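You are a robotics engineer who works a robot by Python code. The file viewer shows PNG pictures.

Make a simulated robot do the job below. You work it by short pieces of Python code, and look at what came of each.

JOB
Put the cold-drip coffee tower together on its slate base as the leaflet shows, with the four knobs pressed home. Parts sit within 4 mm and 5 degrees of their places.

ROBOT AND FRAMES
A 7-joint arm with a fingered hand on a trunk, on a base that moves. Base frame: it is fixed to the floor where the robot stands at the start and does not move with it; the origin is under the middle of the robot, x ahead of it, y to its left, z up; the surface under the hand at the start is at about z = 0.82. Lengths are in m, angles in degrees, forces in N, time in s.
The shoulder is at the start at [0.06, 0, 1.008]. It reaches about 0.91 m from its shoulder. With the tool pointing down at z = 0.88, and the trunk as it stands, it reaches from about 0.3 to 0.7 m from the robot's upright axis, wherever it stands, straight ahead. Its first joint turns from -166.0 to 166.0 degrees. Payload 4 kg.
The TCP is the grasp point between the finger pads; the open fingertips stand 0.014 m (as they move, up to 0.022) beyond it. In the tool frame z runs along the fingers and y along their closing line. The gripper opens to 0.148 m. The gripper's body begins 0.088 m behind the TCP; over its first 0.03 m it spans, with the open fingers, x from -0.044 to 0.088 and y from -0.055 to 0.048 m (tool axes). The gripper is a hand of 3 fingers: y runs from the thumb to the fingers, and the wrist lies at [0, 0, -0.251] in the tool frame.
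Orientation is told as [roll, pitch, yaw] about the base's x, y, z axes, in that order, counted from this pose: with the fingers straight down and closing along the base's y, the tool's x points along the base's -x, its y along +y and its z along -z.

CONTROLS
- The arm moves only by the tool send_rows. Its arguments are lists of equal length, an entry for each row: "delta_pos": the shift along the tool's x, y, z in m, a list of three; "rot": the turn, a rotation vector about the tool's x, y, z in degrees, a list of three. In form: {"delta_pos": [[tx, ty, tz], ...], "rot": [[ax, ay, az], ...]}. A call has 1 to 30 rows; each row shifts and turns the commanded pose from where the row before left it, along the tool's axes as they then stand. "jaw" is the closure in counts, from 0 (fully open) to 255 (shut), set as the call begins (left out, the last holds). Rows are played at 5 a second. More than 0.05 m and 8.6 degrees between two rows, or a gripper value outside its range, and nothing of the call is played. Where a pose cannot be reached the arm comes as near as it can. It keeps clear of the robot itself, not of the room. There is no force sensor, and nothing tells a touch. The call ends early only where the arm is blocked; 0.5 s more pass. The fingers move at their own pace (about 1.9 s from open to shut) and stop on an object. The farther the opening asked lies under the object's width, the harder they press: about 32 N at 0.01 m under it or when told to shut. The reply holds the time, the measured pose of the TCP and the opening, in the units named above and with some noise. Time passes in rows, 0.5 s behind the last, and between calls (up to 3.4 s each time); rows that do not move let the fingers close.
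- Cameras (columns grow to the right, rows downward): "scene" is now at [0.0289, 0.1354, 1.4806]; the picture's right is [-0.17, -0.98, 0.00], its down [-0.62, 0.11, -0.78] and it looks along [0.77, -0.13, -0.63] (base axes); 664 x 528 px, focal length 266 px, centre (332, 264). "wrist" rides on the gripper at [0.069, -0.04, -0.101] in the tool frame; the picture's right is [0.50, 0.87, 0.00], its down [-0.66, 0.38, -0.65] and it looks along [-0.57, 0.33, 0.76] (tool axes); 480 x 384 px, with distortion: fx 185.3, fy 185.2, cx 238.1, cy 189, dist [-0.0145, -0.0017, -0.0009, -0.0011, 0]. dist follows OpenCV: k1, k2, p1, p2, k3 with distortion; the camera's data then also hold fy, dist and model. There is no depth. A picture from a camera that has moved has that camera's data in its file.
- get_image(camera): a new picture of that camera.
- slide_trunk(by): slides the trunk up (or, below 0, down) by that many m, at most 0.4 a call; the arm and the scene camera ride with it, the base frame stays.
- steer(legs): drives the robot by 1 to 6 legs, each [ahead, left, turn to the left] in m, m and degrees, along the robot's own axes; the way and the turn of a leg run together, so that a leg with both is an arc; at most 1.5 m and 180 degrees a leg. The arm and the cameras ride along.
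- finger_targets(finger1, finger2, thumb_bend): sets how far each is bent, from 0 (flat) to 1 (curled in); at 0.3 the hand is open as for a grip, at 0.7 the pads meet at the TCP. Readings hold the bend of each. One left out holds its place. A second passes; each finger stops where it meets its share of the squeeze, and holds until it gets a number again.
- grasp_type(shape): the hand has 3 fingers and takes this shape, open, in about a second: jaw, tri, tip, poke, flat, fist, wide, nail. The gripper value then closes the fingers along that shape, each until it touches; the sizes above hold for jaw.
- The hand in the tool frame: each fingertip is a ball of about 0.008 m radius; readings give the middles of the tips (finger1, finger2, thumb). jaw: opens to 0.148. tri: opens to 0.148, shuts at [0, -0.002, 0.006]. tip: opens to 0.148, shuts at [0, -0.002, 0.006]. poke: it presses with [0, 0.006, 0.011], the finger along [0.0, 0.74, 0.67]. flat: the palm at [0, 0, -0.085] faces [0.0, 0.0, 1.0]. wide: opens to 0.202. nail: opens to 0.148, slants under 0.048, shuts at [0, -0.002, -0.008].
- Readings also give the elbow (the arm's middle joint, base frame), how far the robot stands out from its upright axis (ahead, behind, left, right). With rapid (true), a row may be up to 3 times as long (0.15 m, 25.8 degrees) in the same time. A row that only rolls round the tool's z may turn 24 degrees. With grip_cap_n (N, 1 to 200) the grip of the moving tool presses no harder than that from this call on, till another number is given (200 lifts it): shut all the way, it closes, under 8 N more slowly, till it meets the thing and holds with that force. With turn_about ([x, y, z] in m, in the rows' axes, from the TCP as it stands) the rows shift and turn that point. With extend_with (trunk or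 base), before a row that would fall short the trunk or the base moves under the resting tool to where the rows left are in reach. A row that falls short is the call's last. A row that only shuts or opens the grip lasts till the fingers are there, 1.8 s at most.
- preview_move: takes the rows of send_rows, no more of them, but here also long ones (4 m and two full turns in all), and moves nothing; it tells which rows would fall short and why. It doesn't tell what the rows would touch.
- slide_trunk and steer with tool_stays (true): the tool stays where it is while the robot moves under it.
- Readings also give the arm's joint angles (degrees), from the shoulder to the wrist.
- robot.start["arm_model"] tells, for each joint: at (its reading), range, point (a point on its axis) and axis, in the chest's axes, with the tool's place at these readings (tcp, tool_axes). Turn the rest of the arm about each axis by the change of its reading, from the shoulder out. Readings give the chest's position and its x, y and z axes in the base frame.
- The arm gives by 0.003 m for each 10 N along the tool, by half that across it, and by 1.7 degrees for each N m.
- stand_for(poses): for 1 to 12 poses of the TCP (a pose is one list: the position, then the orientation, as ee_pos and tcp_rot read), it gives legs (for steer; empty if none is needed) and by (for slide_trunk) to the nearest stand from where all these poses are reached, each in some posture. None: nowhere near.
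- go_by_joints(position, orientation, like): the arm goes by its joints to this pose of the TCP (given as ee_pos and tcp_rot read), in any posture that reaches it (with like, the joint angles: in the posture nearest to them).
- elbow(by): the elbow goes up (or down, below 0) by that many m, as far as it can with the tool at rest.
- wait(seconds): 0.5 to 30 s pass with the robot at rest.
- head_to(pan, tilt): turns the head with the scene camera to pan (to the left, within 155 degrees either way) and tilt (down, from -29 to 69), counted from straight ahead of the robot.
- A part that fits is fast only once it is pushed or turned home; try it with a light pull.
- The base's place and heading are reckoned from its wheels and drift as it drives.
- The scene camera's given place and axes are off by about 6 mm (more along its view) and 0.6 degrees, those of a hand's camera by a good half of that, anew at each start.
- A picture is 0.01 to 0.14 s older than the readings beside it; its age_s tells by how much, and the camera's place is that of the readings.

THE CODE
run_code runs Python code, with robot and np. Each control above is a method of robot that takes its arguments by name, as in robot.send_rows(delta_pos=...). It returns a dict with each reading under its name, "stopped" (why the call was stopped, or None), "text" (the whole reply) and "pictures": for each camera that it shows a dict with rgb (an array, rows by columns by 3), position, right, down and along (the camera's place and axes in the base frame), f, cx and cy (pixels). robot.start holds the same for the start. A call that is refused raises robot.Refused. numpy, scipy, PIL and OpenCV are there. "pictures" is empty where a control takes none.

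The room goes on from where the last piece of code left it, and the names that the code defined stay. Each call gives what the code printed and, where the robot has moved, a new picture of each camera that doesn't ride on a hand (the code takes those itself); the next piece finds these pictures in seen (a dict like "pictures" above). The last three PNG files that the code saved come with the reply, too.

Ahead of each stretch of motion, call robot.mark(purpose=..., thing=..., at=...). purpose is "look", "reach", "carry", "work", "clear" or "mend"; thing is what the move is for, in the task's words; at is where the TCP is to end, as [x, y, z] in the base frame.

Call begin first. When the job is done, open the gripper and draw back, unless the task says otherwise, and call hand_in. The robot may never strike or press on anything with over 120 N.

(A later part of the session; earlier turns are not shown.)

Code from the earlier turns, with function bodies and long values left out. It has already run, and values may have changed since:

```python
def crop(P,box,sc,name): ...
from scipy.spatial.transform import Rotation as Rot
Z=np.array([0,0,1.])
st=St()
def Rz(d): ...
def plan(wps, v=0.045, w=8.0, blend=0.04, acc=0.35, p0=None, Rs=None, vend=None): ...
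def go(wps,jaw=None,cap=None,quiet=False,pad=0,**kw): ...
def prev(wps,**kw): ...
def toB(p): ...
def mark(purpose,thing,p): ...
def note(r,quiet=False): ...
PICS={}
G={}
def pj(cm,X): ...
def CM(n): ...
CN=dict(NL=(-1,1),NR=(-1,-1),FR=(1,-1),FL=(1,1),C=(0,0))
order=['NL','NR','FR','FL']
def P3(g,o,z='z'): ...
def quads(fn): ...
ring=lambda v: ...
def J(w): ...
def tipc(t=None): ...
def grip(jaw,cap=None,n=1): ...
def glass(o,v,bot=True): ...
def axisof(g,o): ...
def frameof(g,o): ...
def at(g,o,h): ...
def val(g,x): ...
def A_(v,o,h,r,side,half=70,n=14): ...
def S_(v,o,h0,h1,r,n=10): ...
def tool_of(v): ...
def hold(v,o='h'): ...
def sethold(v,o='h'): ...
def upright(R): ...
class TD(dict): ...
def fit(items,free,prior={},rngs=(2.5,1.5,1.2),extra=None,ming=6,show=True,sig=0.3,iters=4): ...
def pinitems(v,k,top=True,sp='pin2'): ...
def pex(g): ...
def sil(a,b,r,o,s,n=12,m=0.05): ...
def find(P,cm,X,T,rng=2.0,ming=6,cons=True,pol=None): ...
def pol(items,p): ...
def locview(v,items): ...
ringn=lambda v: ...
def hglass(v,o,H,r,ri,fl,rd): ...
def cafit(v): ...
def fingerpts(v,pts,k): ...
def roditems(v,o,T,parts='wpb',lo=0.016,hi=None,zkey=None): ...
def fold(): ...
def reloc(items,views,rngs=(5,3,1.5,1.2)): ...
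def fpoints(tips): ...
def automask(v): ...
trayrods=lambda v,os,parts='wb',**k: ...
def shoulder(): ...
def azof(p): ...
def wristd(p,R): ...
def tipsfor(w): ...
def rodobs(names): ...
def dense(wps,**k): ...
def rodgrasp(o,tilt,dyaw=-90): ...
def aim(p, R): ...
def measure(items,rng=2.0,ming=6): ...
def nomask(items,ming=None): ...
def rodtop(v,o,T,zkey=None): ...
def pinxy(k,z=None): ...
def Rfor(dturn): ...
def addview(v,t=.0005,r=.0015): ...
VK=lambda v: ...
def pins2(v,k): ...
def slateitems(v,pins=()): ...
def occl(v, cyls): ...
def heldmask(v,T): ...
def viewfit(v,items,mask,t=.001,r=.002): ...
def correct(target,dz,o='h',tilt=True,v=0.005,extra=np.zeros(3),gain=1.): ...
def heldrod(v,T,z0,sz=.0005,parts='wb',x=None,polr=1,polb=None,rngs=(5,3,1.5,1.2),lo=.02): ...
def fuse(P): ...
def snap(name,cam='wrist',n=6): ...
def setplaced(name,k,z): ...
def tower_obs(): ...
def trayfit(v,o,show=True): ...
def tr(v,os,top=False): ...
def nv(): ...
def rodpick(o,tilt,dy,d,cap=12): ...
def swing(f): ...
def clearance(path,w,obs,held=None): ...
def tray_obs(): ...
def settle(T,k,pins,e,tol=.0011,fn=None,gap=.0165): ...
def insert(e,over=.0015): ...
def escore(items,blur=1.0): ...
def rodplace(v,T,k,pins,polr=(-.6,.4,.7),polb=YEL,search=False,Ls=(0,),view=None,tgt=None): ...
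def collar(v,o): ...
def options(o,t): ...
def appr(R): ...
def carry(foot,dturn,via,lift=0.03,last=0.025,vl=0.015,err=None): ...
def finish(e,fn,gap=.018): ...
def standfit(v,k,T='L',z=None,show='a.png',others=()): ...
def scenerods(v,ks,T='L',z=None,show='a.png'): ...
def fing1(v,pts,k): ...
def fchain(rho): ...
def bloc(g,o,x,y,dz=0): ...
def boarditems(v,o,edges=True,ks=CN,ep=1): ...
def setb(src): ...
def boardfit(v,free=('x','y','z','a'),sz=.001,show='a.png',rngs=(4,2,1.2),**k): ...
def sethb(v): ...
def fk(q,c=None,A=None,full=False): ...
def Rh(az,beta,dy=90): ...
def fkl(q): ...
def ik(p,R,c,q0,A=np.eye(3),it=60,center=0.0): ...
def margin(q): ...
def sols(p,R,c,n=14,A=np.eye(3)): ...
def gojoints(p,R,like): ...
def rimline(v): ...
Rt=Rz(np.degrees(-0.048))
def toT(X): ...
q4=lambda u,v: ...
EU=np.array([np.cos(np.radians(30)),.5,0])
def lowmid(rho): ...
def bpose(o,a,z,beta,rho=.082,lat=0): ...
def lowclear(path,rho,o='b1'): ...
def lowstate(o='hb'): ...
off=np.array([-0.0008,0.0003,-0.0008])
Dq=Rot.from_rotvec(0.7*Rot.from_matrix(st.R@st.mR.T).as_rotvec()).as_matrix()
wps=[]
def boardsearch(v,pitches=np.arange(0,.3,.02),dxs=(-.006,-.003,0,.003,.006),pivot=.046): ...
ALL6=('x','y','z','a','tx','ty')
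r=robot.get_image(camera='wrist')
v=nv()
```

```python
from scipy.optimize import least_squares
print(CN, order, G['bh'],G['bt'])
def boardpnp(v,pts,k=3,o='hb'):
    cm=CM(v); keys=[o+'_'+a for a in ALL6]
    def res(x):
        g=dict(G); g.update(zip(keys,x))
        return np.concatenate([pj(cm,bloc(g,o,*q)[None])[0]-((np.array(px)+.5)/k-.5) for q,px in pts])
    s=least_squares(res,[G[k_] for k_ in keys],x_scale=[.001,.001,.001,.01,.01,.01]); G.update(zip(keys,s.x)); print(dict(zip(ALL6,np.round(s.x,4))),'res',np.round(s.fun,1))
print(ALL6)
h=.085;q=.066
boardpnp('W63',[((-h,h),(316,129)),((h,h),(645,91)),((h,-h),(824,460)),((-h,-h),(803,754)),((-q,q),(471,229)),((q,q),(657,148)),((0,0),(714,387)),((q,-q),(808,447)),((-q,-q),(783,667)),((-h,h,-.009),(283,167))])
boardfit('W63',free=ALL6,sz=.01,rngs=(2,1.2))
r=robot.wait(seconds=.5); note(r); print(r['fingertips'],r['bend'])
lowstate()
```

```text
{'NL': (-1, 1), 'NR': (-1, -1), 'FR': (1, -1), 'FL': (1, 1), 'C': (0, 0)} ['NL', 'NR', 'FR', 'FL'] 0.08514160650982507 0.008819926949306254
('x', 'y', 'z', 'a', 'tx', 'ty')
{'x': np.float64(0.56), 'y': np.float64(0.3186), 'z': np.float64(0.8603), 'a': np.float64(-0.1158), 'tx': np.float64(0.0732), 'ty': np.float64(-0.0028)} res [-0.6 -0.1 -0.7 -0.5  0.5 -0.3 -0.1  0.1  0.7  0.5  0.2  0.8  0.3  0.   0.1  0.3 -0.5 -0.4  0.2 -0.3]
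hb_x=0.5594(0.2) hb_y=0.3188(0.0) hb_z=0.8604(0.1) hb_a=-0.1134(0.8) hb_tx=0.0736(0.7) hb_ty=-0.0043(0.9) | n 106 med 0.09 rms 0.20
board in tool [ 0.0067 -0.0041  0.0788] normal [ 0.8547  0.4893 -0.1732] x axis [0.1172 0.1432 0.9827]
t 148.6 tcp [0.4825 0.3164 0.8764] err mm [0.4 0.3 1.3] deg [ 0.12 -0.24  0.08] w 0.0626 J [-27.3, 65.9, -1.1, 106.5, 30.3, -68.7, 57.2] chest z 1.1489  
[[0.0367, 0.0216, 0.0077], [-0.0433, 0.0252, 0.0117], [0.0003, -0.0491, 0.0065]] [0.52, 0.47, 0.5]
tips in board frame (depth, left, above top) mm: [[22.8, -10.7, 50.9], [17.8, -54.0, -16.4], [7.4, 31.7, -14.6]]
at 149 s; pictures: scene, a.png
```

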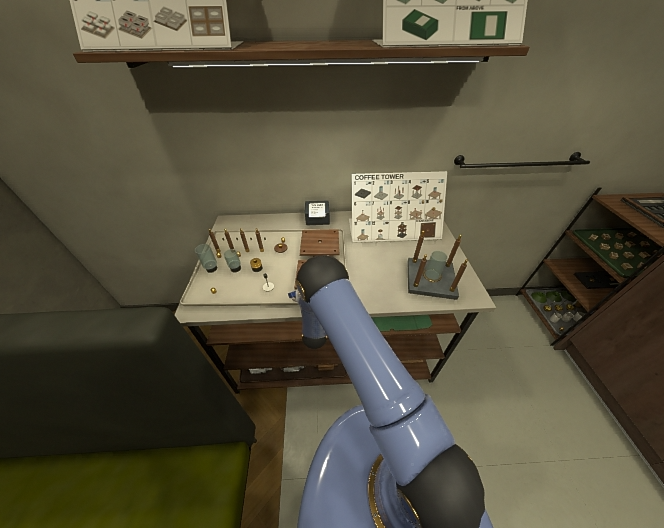

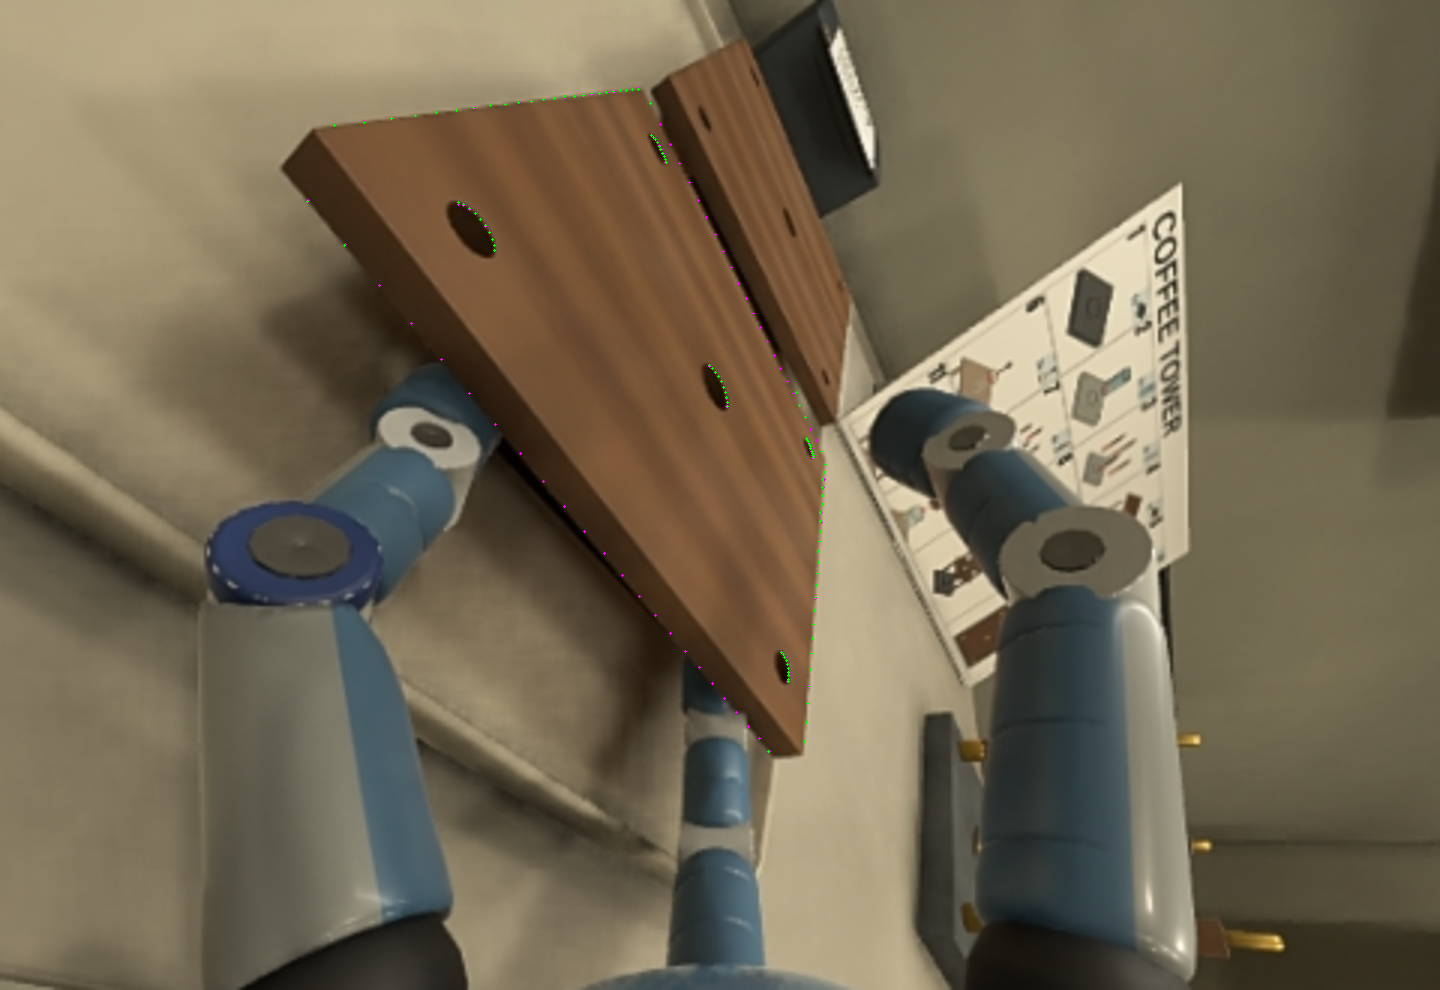

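```python
print(Rt, EU, st.p, st.mp)
G.update(b1_x=G['hb_x']-.0003,b1_y=G['hb_y'],b1_z=.8575,b1_a=G['hb_a'])
def lowpts(rho,rad=(.0125,.0115,.0095,.008)):
    pts=[]
    for az in(150,-90):
        e=np.array([np.cos(np.radians(az)),np.sin(np.radians(az)),0]); ch=[r*e+z*Z for r,z in fchain(rho)]
        for i in range(3):
            for s in np.linspace(0,1,14): pts.append(np.r_[ch[i]*(1-s)+ch[i+1]*s,rad[i]*(1-s)+rad[i+1]*s])
    pts+=[np.r_[0,0,z,.048] for z in(-.11,-.12,-.15,-.2)]
    return np.array(pts)
def lowclear(path,rho,o='b1'):
    pts=lowpts(rho); out=dict(rim=9,floor=9,board=9,stand1=9)
    for p,R in path:
        X=p+pts[:,:3]@R.T; T=(X-[.5468,.3135,0])@Rt; B=(X-P3(G,o))@Rz(np.degrees(G[o+'_a']))
        out['rim']=min(out['rim'],(np.hypot(T[:,0]+.113,T[:,2]-.8365)-.002-pts[:,3]).min()); out['floor']=min(out['floor'],(X[:,2]-.8245-pts[:,3])[T[:,0]>-.16].min(initial=9))
        out['board']=min(out['board'],(np.linalg.norm(np.maximum(np.abs(B+[0,0,.004])-[.085,.085,.004],0),axis=1)-pts[:,3]).min())
        out['stand1']=min(out['stand1'],(np.linalg.norm(np.maximum(np.abs(T-[0,0,.837])-[.05,.05,.0125],0),axis=1)-pts[:,3]).min())
    return {k:round(v*1e3,1) for k,v in out.items()}
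for rho in(.036,.044,.05):
  for beta in(20,23,26,29,32):
    best=None
    for z in np.arange(.833,.842,.0005):
        for a in np.arange(.006,.02,.0005):
            c=lowclear([bpose('b1',a,z,beta,rho)],rho)
            if min(c.values())>=.7 and (best is None or a>best[0]): best=(round(a,4),round(z,4),c)
    print(rho,beta,best)
```

```text
[[ 0.9988  0.048   0.    ]
 [-0.048   0.9988 -0.    ]
 [-0.      0.      1.    ]] [0.866 0.5   0.   ] [0.4821 0.3161 0.8751] [0.4825 0.3164 0.8764]
0.036 20 None
0.036 23 None
0.036 26 None
0.036 29 None
0.036 32 (np.float64(0.0095), np.float64(0.835), {'rim': np.float64(0.7), 'floor': np.float64(2.5), 'board': np.float64(0.9), 'stand1': np.float64(3.3)})
0.044 20 None
0.044 23 None
0.044 26 None
0.044 29 (np.float64(0.0105), np.float64(0.835), {'rim': np.float64(0.7), 'floor': np.float64(2.5), 'board': np.float64(0.7), 'stand1': np.float64(1.8)})
0.044 32 (np.float64(0.0115), np.float64(0.8335), {'rim': np.float64(1.9), 'floor': np.float64(1.0), 'board': np.float64(0.8), 'stand1': np.float64(0.8)})
0.05 20 None
0.05 23 None
0.05 26 (np.float64(0.008), np.float64(0.8365), {'rim': np.float64(0.8), 'floor': np.float64(4.0), 'board': np.float64(0.8), 'stand1': np.float64(4.7)})
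0.05 29 (np.float64(0.012), np.float64(0.8335), {'rim': np.float64(1.2), 'floor': np.float64(1.0), 'board': np.float64(1.0), 'stand1': np.float64(0.9)})
0.05 32 (np.float64(0.0105), np.float64(0.8335), {'rim': np.float64(3.3), 'floor': np.float64(1.0), 'board': np.float64(0.8), 'stand1': np.float64(2.3)})
at 149 s; pictures: none, as the robot has not moved
```

```python
rho=.049
pA=bpose('b1',.0085,.8412,21,rho,lat=-.0095); pB=bpose('b1',.007,.8362,27.5,rho,lat=-.006); pC=bpose('b1',.007,.8355,29,rho,lat=0)
path=plan([(*pA,.006),(*pB,.005),(*pC,.004)])
for q in path: print(np.round(q[0],4),lowclear([q],rho))
prev([(*pA,.006),(*pB,.005),(*pC,.004)])
```

```text
[0.4827 0.3164 0.8734] {'rim': np.float64(4.3), 'floor': np.float64(15.7), 'board': np.float64(-8.7), 'stand1': np.float64(6.3)}
[0.4838 0.317  0.87  ] {'rim': np.float64(2.9), 'floor': np.float64(12.3), 'board': np.float64(-6.0), 'stand1': np.float64(5.3)}
[0.4853 0.3182 0.8656] {'rim': np.float64(1.5), 'floor': np.float64(8.1), 'board': np.float64(-2.3), 'stand1': np.float64(4.4)}
[0.4865 0.3204 0.862 ] {'rim': np.float64(1.3), 'floor': np.float64(4.8), 'board': np.float64(0.3), 'stand1': np.float64(5.2)}
[0.4874 0.3233 0.8604] {'rim': np.float64(1.4), 'floor': np.float64(3.4), 'board': np.float64(1.3), 'stand1': np.float64(5.3)}
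[0.4879 0.3256 0.86  ] {'rim': np.float64(1.6), 'floor': np.float64(3.1), 'board': np.float64(1.4), 'stand1': np.float64(5.3)}
[0.4882 0.3268 0.8598] {'rim': np.float64(1.7), 'floor': np.float64(3.0), 'board': np.float64(1.5), 'stand1': np.float64(5.5)}
7 rows: every row is in reach
fingertips at the last pose, as now bent (base frame): [[0.599, 0.113, 0.889], [0.558, 0.088, 0.834], [0.589, 0.156, 0.842]]
at 149 s; pictures: scene
```

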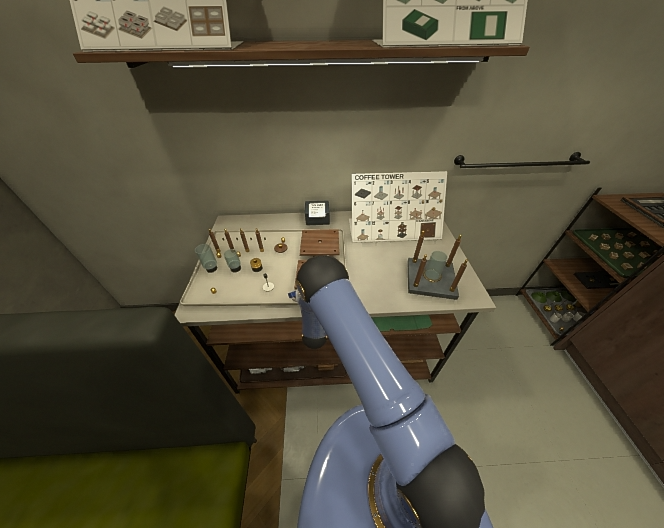

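```python
t=np.array(st.r['fingertips']); print(st.Rc,st.tc)
print(pC[0]+t@pC[1].T)
print([toB(x) for x in pC[0]+t@pC[1].T])
print(st.mp+t@st.mR.T)
print(pC[1]@EU, pC[1]@Z)
```

```text
[[ 0.9318 -0.3631  0.    ]
 [ 0.3631  0.9318  0.    ]
 [ 0.      0.      1.    ]] [-0.006   0.0005  0.    ]
[[0.5153 0.3234 0.8933]
 [0.4814 0.2838 0.8324]
 [0.4869 0.3699 0.8354]]
[[0.603, 0.1115, 0.8933], [0.557, 0.087, 0.8324], [0.5934, 0.1652, 0.8354]]
[[0.5003 0.3149 0.9158]
 [0.4855 0.2728 0.8492]
 [0.485  0.359  0.8514]]
[ 0.4817 -0.0548  0.8746] [ 0.869  -0.0989 -0.4848]
at 149 s; pictures: none, as the robot has not moved
```

```python
r=robot.wait(seconds=1); note(r); print(r['fingertips'],r['bend']); print(r['text'])
v=nv(); snap(v); boardsearch(v,pitches=np.arange(-.04,.12,.01),dxs=(-.002,0,.002,.004,.006)); boardfit(v,free=ALL6,sz=.01); lowstate()
```

```text
t 150.0 tcp [0.4825 0.3164 0.8764] err mm [0.4 0.3 1.3] deg [ 0.12 -0.24  0.08] w 0.0563 J [-27.3, 65.9, -1.1, 106.5, 30.3, -68.7, 57.2] chest z 1.149  
[[0.0323, 0.0176, 0.0057], [-0.04, 0.0239, 0.011], [-0.0008, -0.0452, 0.0069]] [0.55, 0.48, 0.5]
time_s: 150.0
ee_pos: [0.5698, 0.1169, 0.8764]
tcp_rot: [63.1, 57.3, -137.3]
width: 0.0563
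shape: fingers
bend: [0.55, 0.48, 0.5]
fingertips: [[0.0323, 0.0176, 0.0057], [-0.04, 0.0239, 0.011], [-0.0008, -0.0452, 0.0069]]
joint angles: [-27.3, 65.9, -1.1, 106.5, 30.3, -68.7, 57.2]
elbow: [0.265, 0.2159, 1.2512]
trunk travel left (down, up): [-0.583, 0.007]
robot x, y, heading: [-0.1074, 0.2074, -21.6]
stands out: [0.689, 0.351, 0.329, 0.313]
chest position: [-0.1084, 0.2053, 1.149]
chest axes: [[0.9298, -0.3681, -0.0001], [0.3681, 0.9298, -0.0002], [0.0002, 0.0001, 1.0]]
head pan, tilt: [-2.9, 45.0]
hb_x=0.5618(0.2) hb_y=0.3154(0.0) hb_z=0.8621(0.1) hb_a=-0.0445(0.7) hb_tx=0.1246(0.7) hb_ty=-0.0073(0.8) | n 102 med 0.11 rms 0.19
board in tool [ 0.0068 -0.0002  0.0807] normal [ 0.8605  0.4945 -0.1227] x axis [0.1086 0.0573 0.9924]
tips in board frame (depth, left, above top) mm: [[14.4, -2.4, 40.0], [12.2, -43.9, -19.8], [8.4, 35.6, -19.7]]
at 150 s; pictures: scene, a.png
```

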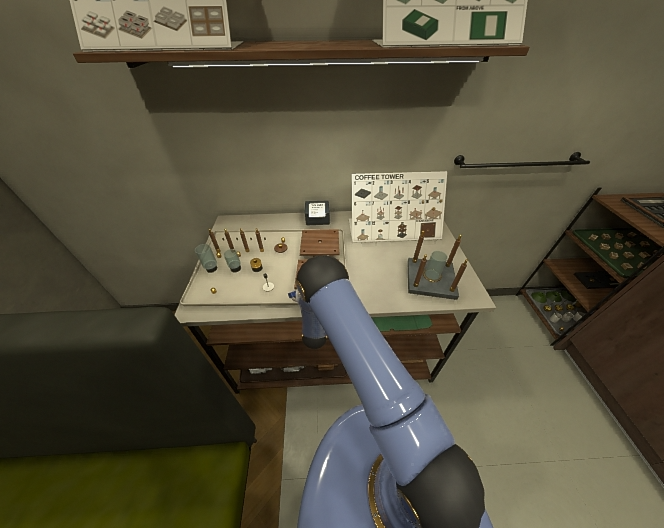

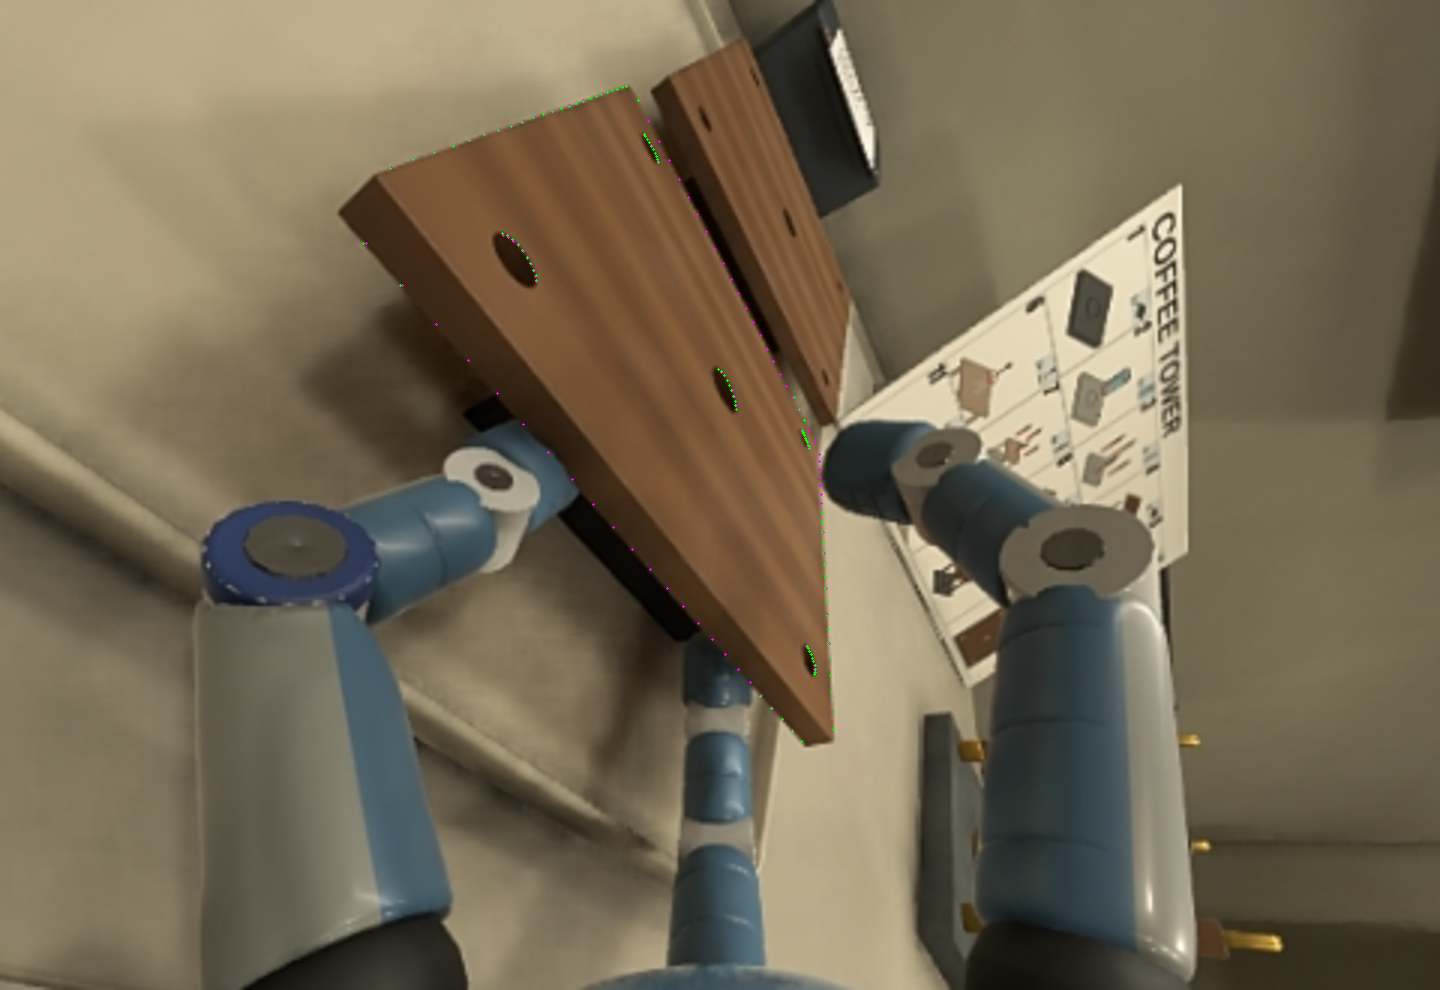

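```python
def rotabout(p,R,c,ax,deg):
    Q=Rot.from_rotvec(np.array(ax)/np.linalg.norm(ax)*np.radians(deg)).as_matrix(); return c+Q@(p-c),Q@R
t=np.array(st.r['fingertips']); a=G['hb_a']; left=np.array([-np.sin(a),np.cos(a),0]); piv=np.array([.5968,.3135,.849])
p1,R1=rotabout(st.p,st.R,piv,left,5.2)
print('tips after raise',p1+t@R1.T+(st.mp-st.p))
n=Rot.from_rotvec(left*np.radians(5.2)).as_matrix()@axisof(G,'hb'); print(n)
c=p1+R1@t[1]
w=[(p1,R1,.004)]+[(*rotabout(p1,R1,c,n,-d),.004) for d in(2,4,6,8)]
print('tips after swivel',w[-1][0]+t@w[-1][1].T+(st.mp-st.p))
path=plan(w,blend=0.001)
for q in path: print(np.round(q[0],4),lowclear([(q[0]+[0,0,.001],q[1])],.046))
```

```text
tips after raise [[0.5026 0.3156 0.9193]
 [0.4855 0.2748 0.8614]
 [0.4856 0.3544 0.8623]]
[ 0.213  -0.0112  0.977 ]
tips after swivel [[0.5082 0.3146 0.918 ]
 [0.4855 0.2748 0.8614]
 [0.4965 0.3536 0.8599]]
[0.4824 0.3161 0.8762] {'rim': np.float64(8.1), 'floor': np.float64(20.9), 'board': np.float64(-8.7), 'stand1': np.float64(7.0)}
[0.483  0.316  0.8784] {'rim': np.float64(11.2), 'floor': np.float64(23.1), 'board': np.float64(-8.7), 'stand1': np.float64(7.6)}
[0.4838 0.316  0.8815] {'rim': np.float64(15.7), 'floor': np.float64(26.2), 'board': np.float64(-6.8), 'stand1': np.float64(8.9)}
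[0.4847 0.316  0.8846] {'rim': np.float64(20.1), 'floor': np.float64(29.4), 'board': np.float64(-3.6), 'stand1': np.float64(10.6)}
[0.4872 0.3162 0.8849] {'rim': np.float64(20.6), 'floor': np.float64(29.3), 'board': np.float64(-3.7), 'stand1': np.float64(7.4)}
[0.4894 0.3164 0.8844] {'rim': np.float64(20.2), 'floor': np.float64(28.3), 'board': np.float64(-4.7), 'stand1': np.float64(4.4)}
[0.4905 0.3164 0.8842] {'rim': np.float64(20.4), 'floor': np.float64(27.9), 'board': np.float64(-5.1), 'stand1': np.float64(3.2)}
at 150 s; pictures: none, as the robot has not moved
```

```python
mark('reach','first board',w[-1][0])
go(w,blend=.001); print(st.r['fingertips'],st.r['bend'])
G['hb_tx']=.21; G['hb_z']+=.003
v=nv(); snap(v); boardsearch(v,pitches=np.arange(-.04,.05,.01),dxs=(-.002,0,.002,.004,.006,.008,.01)); boardfit(v,free=ALL6,sz=.01); lowstate()
```

```text
t 152.2 tcp [0.4903 0.3155 0.8838] err mm [-0.2 -0.8 -0.4] deg [ 0.07 -0.26 -0.11] w 0.0553 J [-29.1, 62.7, 0.1, 102.6, 44.7, -60.0, 47.4] chest z 1.149  
[[0.0323, 0.0176, 0.0057], [-0.0356, 0.0209, 0.01], [0.0001, -0.0446, 0.0062]] [0.55, 0.51, 0.5]
hb_x=0.5673(0.2) hb_y=0.3182(0.0) hb_z=0.8630(0.1) hb_a=-0.0975(0.6) hb_tx=0.2185(0.7) hb_ty=-0.0103(0.7) | n 107 med 0.10 rms 0.21
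board in tool [ 0.0133 -0.0129  0.0777] normal [ 0.8614  0.493  -0.1225] x axis [ 0.1522 -0.0203  0.9881]
tips in board frame (depth, left, above top) mm: [[16.1, -10.6, 40.2], [10.0, -46.8, -17.2], [13.0, 27.8, -18.3]]
at 152 s; pictures: scene, a.png
```

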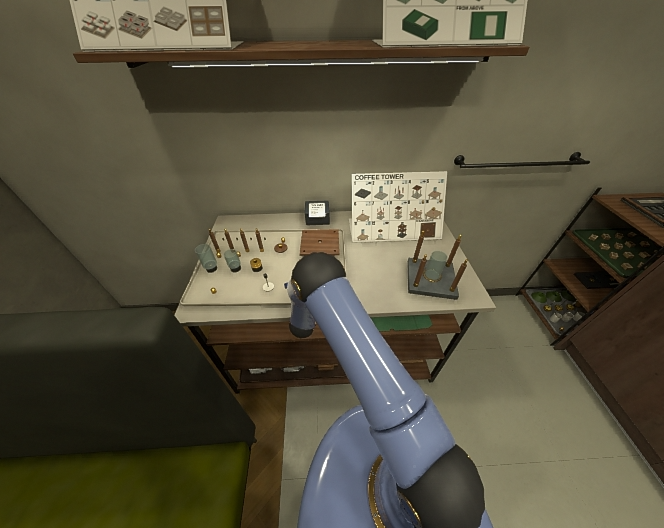

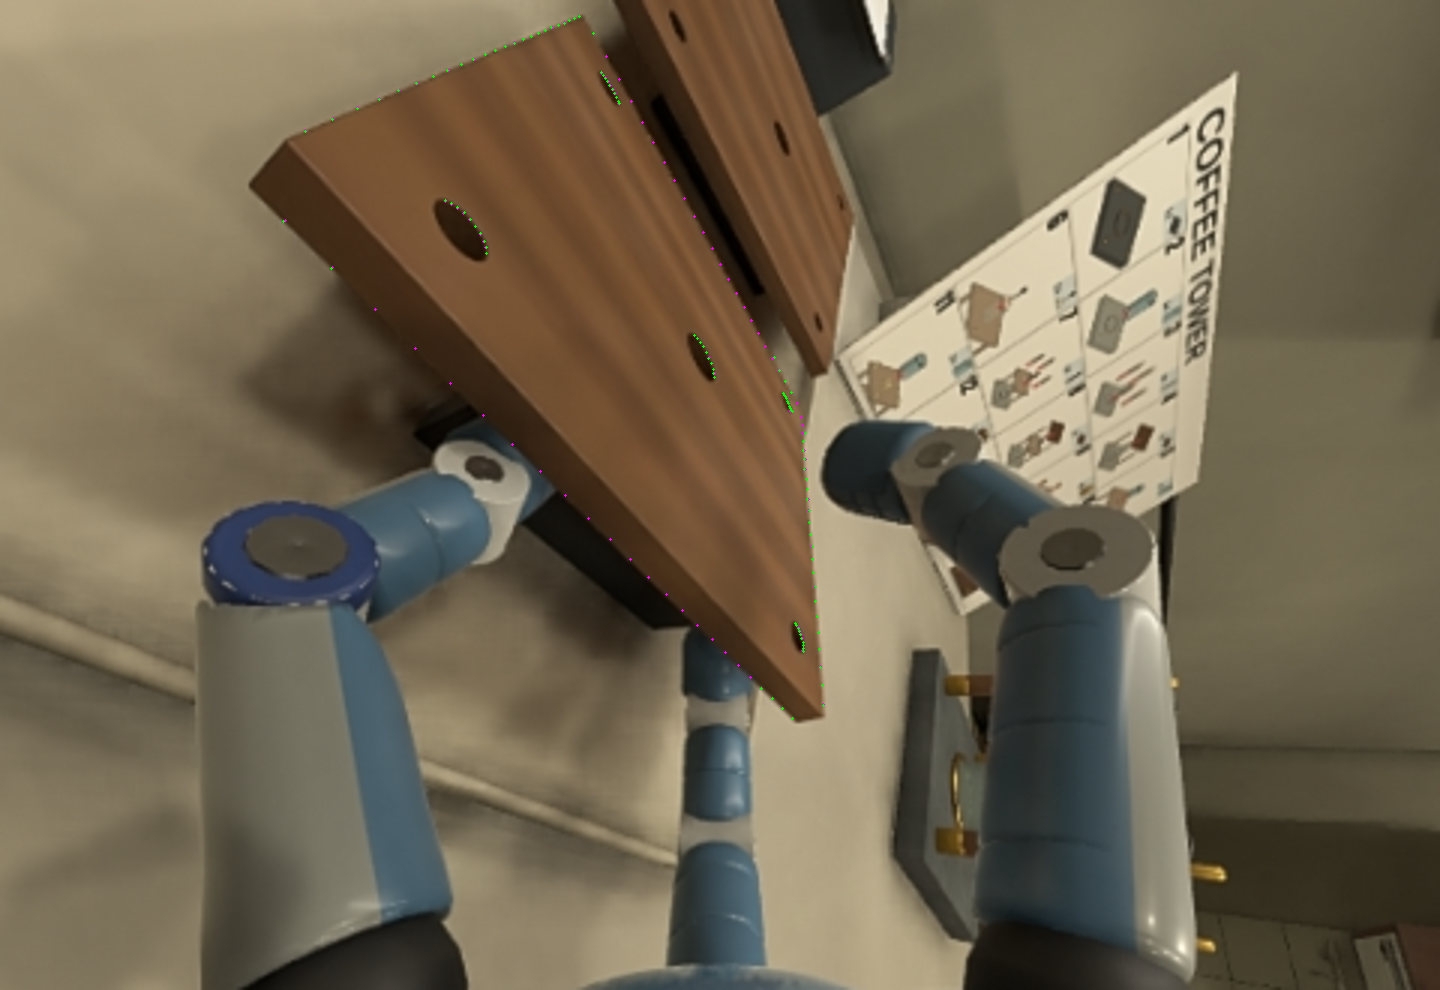

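```python
t=np.array(st.r['fingertips']); X=st.p+t@st.R.T; ax=X[2]-X[1]
p2,R2=rotabout(st.p,st.R,X[1],ax,-8); print('beta',np.degrees(np.arcsin(-R2[2,2])),p2,lowclear([(p2,R2)],.043))
assert R2[2,2]>st.R[2,2]
mark('reach','first board',p2)
go([(p2,R2,.01)],cap=200,w=4)
r=robot.finger_targets(finger1=.85); note(r); print(r['fingertips'],r['bend'])
r=robot.wait(seconds=1.); note(r); print(r['fingertips'],r['bend'])
v=nv(); snap(v); boardsearch(v,pitches=np.arange(-.06,.05,.01),dxs=(-.004,-.002,0,.002,.004)); boardfit(v,free=ALL6,sz=.01); lowstate()
```

```text
beta 11.475921142503882 [0.4874 0.3168 0.8839] {'rim': np.float64(13.1), 'floor': np.float64(25.0), 'board': np.float64(-4.9), 'stand1': np.float64(3.7)}
t 153.4 tcp [0.4868 0.3151 0.8844] err mm [-0.6 -1.6  0.5] deg [ 0.21 -0.03  0.26] w 0.0553 J [-31.0, 67.4, -1.1, 101.6, 43.1, -69.7, 52.1] chest z 1.149  
t 154.6 tcp [0.4876 0.316  0.8834] err mm [ 0.2 -0.8 -0.5] deg [ 0.12  0.02 -0.04] w 0.0319 J [-31.0, 67.4, -1.1, 101.6, 43.2, -69.6, 51.9] chest z 1.1489  
[[-0.0034, -0.0024, -0.0084], [-0.0393, 0.0175, 0.01], [0.0003, -0.0476, 0.0065]] [0.79, 0.5, 0.49]
t 155.6 tcp [0.4875 0.3161 0.8835] err mm [ 0.1 -0.7 -0.4] deg [0.26 0.06 0.03] w 0.0311 J [-31.0, 67.3, -1.0, 101.6, 43.2, -69.5, 51.9] chest z 1.1489  
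[[-0.0051, -0.0013, -0.0099], [-0.0425, 0.0179, 0.0094], [0.001, -0.0441, 0.0047]] [0.79, 0.49, 0.5]
hb_x=0.5693(0.5) hb_y=0.3182(0.0) hb_z=0.8636(0.2) hb_a=-0.0805(0.8) hb_tx=0.1788(1.8) hb_ty=-0.0189(1.7) | n 67 med 0.10 rms 0.38
board in tool [ 0.0066 -0.0171  0.0819] normal [ 0.8646  0.5018 -0.0257] x axis [ 0.0759 -0.0798  0.9939]
tips in board frame (depth, left, above top) mm: [[-8.4, -9.6, 0.2], [6.4, -46.8, -23.0], [9.9, 28.7, -16.4]]
at 156 s; pictures: scene, a.png
```

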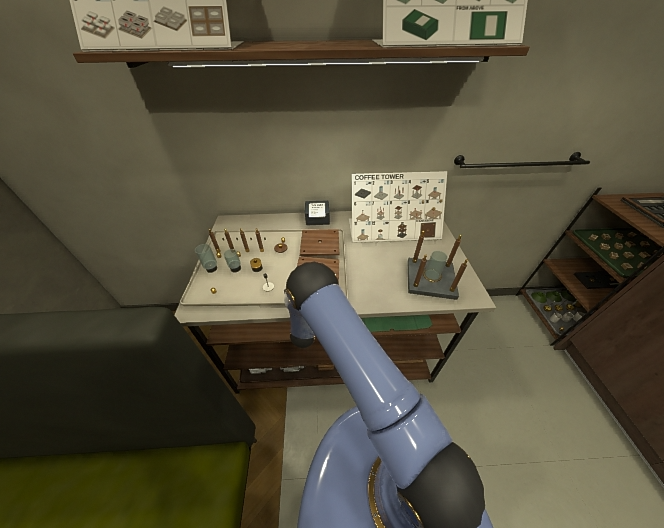

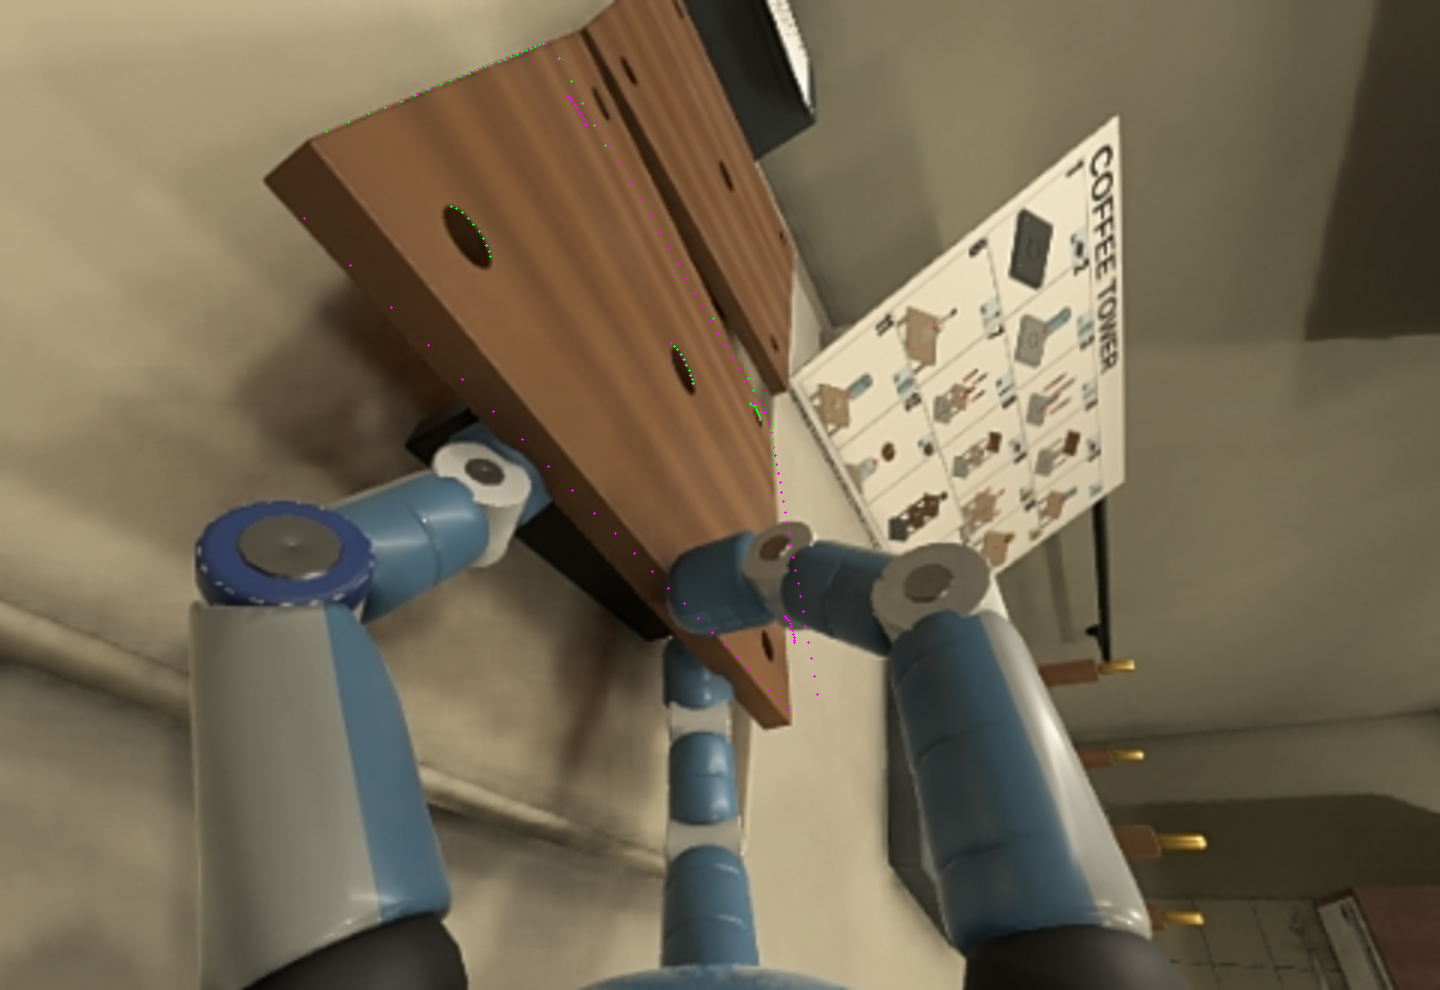

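```python
boardpnp(v,[((-h,h),(309,141)),((h,h),(582,32)),((-h,-h),(790,722)),((-q_,q_),(467,237)) if False else ((-.066,.066),(467,237)),((.066,.066),(600,104)),((0,0),(682,369)),((.066,-.066),(756,413)),((-.066,-.066),(768,646)),((-h,h,-.0085),(265,180))])
boardfit(v,free=ALL6,sz=.01,rngs=(2,1.2)); lowstate()
crop(PICS[v],(130,120,340,260),7,'b.png')
```

```text
{'x': np.float64(0.5677), 'y': np.float64(0.317), 'z': np.float64(0.8641), 'a': np.float64(-0.0992), 'tx': np.float64(0.1048), 'ty': np.float64(-0.072)} res [-0.5  0.4 -1.2 -0.6  0.1  0.2  0.   0.5  0.4  0.1  0.3  0.3  1.   1.2 -0.6 -0.8  0.6 -0.8]
hb_x=0.5669(0.3) hb_y=0.3171(0.0) hb_z=0.8642(0.1) hb_a=-0.0980(0.6) hb_tx=0.1096(0.7) hb_ty=-0.0764(0.9) | n 90 med 0.07 rms 0.13
board in tool [ 0.006  -0.0157  0.0797] normal [ 0.8254  0.5586 -0.0813] x axis [ 0.121  -0.0346  0.992 ]
tips in board frame (depth, left, above top) mm: [[-5.8, -9.4, 6.2], [8.2, -47.8, -15.5], [10.9, 28.0, -13.9]]
at 156 s; pictures: a.png, b.png
```

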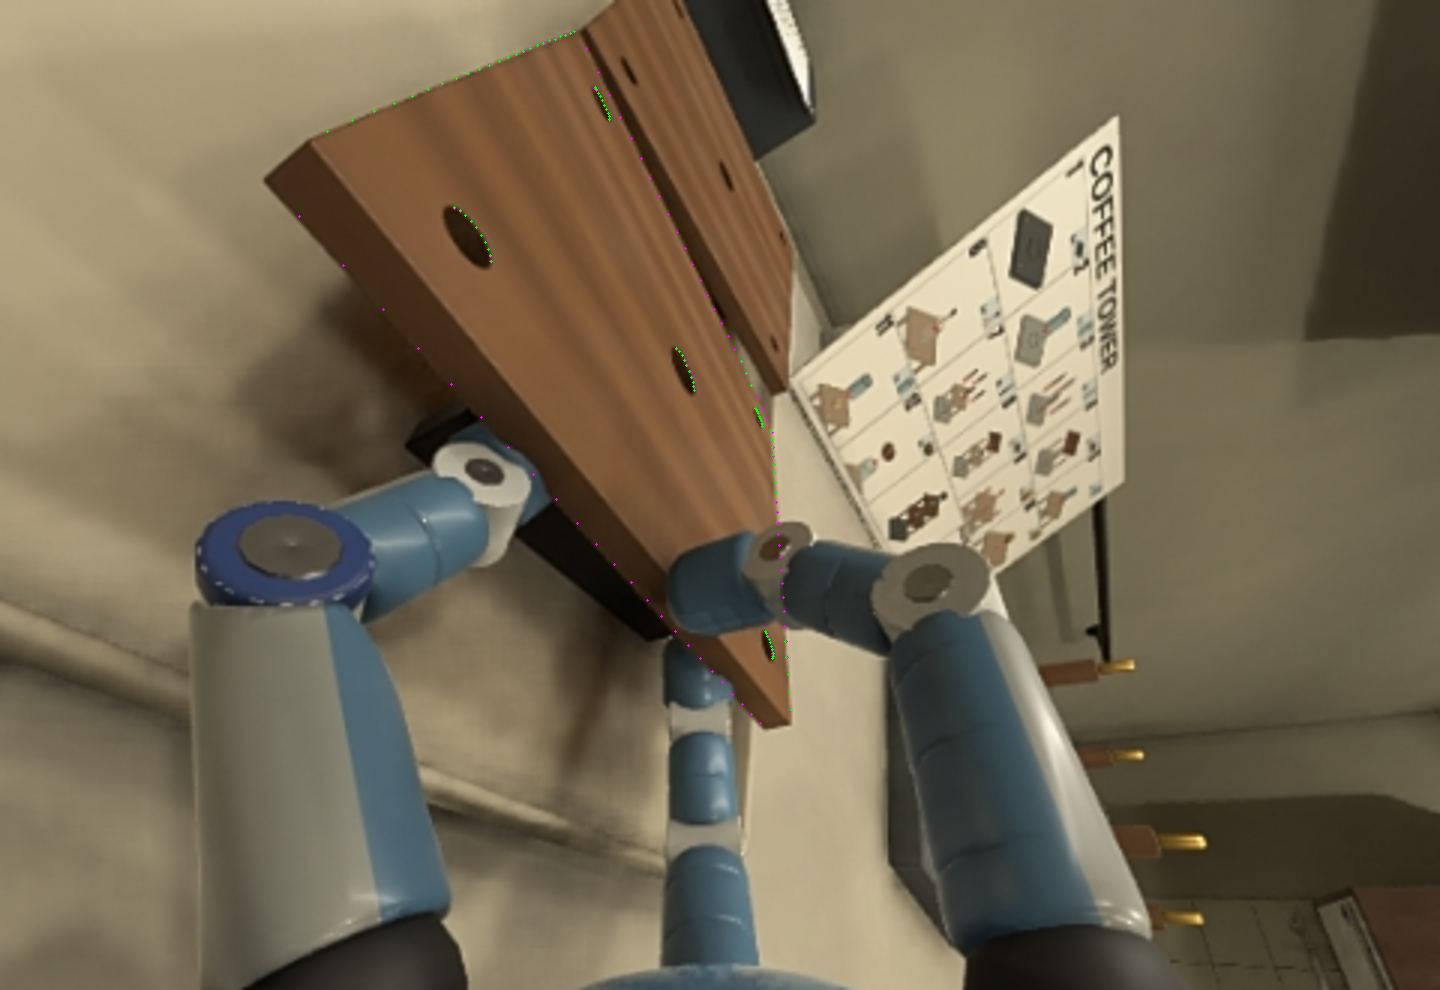

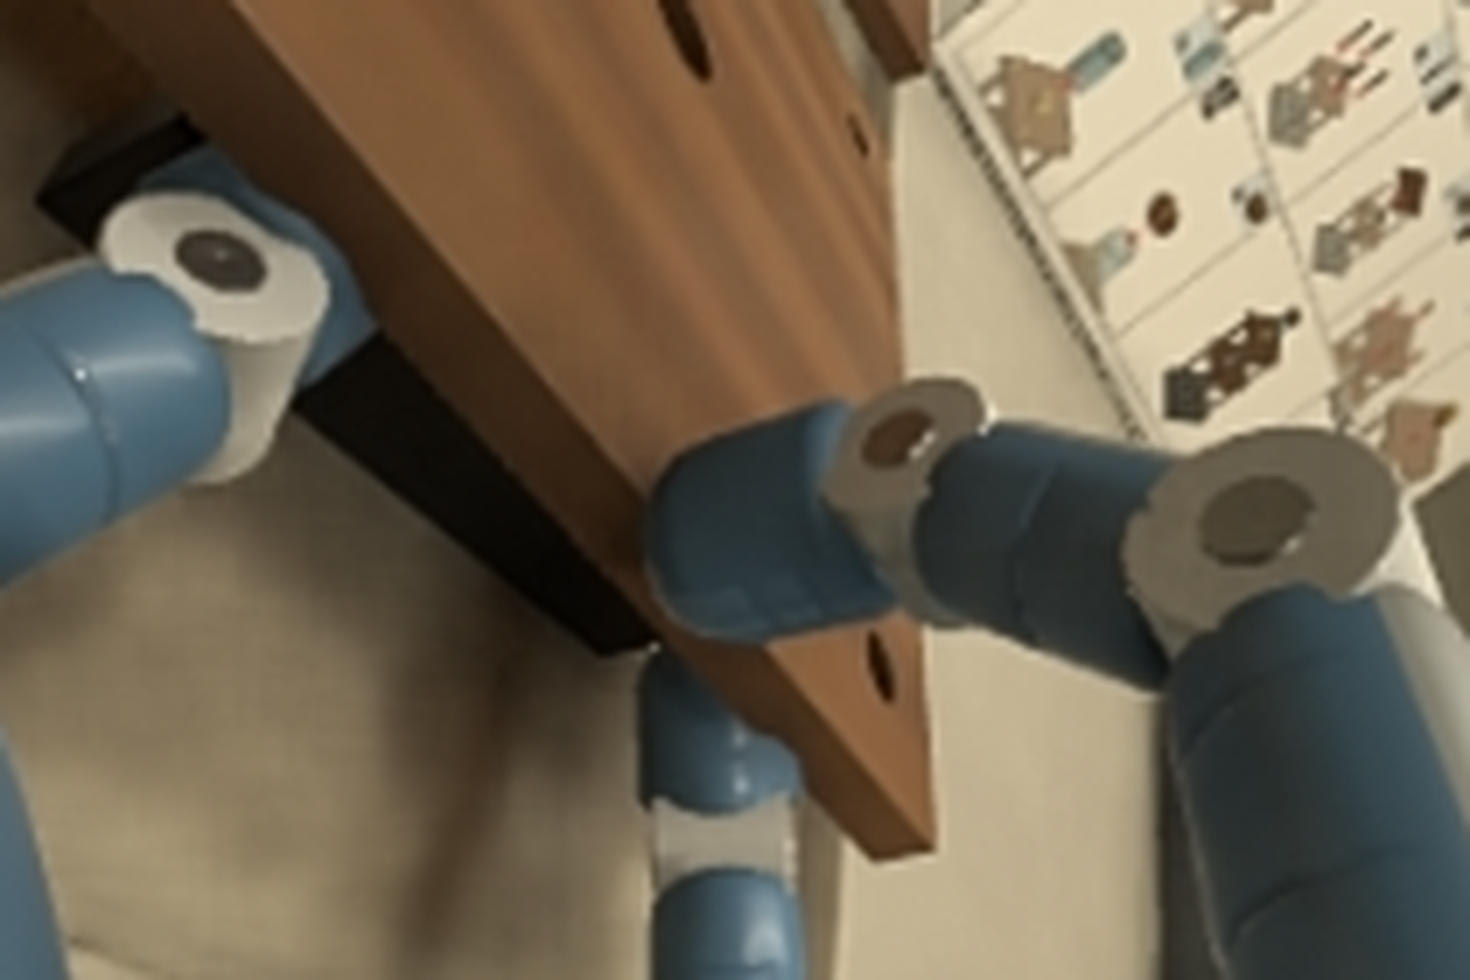

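```python
p3=st.p+np.array([-.019,-.008,.003]); mark('mend','first board',p3)
go([(p3,None,.008)])
r=robot.finger_targets(finger1=.6); note(r); print(r['fingertips'],r['bend'])
v=nv(); snap(v)
G.update(hb_x=.548,hb_y=.309,hb_z=.865,hb_tx=.18,hb_ty=-.005)
boardsearch(v,pitches=np.arange(-.06,.06,.01),dxs=(-.004,-.002,0,.002,.004)); boardfit(v,free=ALL6,sz=.01); lowstate()
```

```text
t 156.9 tcp [0.4688 0.3093 0.8869] err mm [0.4 0.5 0. ] deg [ 0.21 -0.03  0.16] w 0.0311 J [-31.3, 65.9, -0.9, 106.2, 42.7, -72.1, 54.2] chest z 1.1489  
t 157.9 tcp [0.4688 0.3092 0.8869] err mm [0.4 0.4 0. ] deg [ 0.16 -0.32 -0.06] w 0.0496 J [-31.3, 66.1, -1.0, 106.1, 42.7, -72.4, 54.3] chest z 1.149  
[[0.0226, 0.015, 0.0032], [-0.0347, 0.021, 0.0096], [0.0004, -0.0455, 0.0057]] [0.61, 0.51, 0.5]
hb_x=0.5536(0.2) hb_y=0.3098(0.0) hb_z=0.8661(0.1) hb_a=-0.0890(0.7) hb_tx=0.2048(0.7) hb_ty=-0.0113(0.7) | n 104 med 0.10 rms 0.19
board in tool [ 0.0049 -0.0175  0.0856] normal [0.8709 0.4914 0.0049] x axis [ 0.0438 -0.0877  0.9952]
tips in board frame (depth, left, above top) mm: [[1.0, -11.4, 30.9], [4.3, -45.3, -16.0], [7.8, 29.9, -18.1]]
at 158 s; pictures: scene, a.png
```

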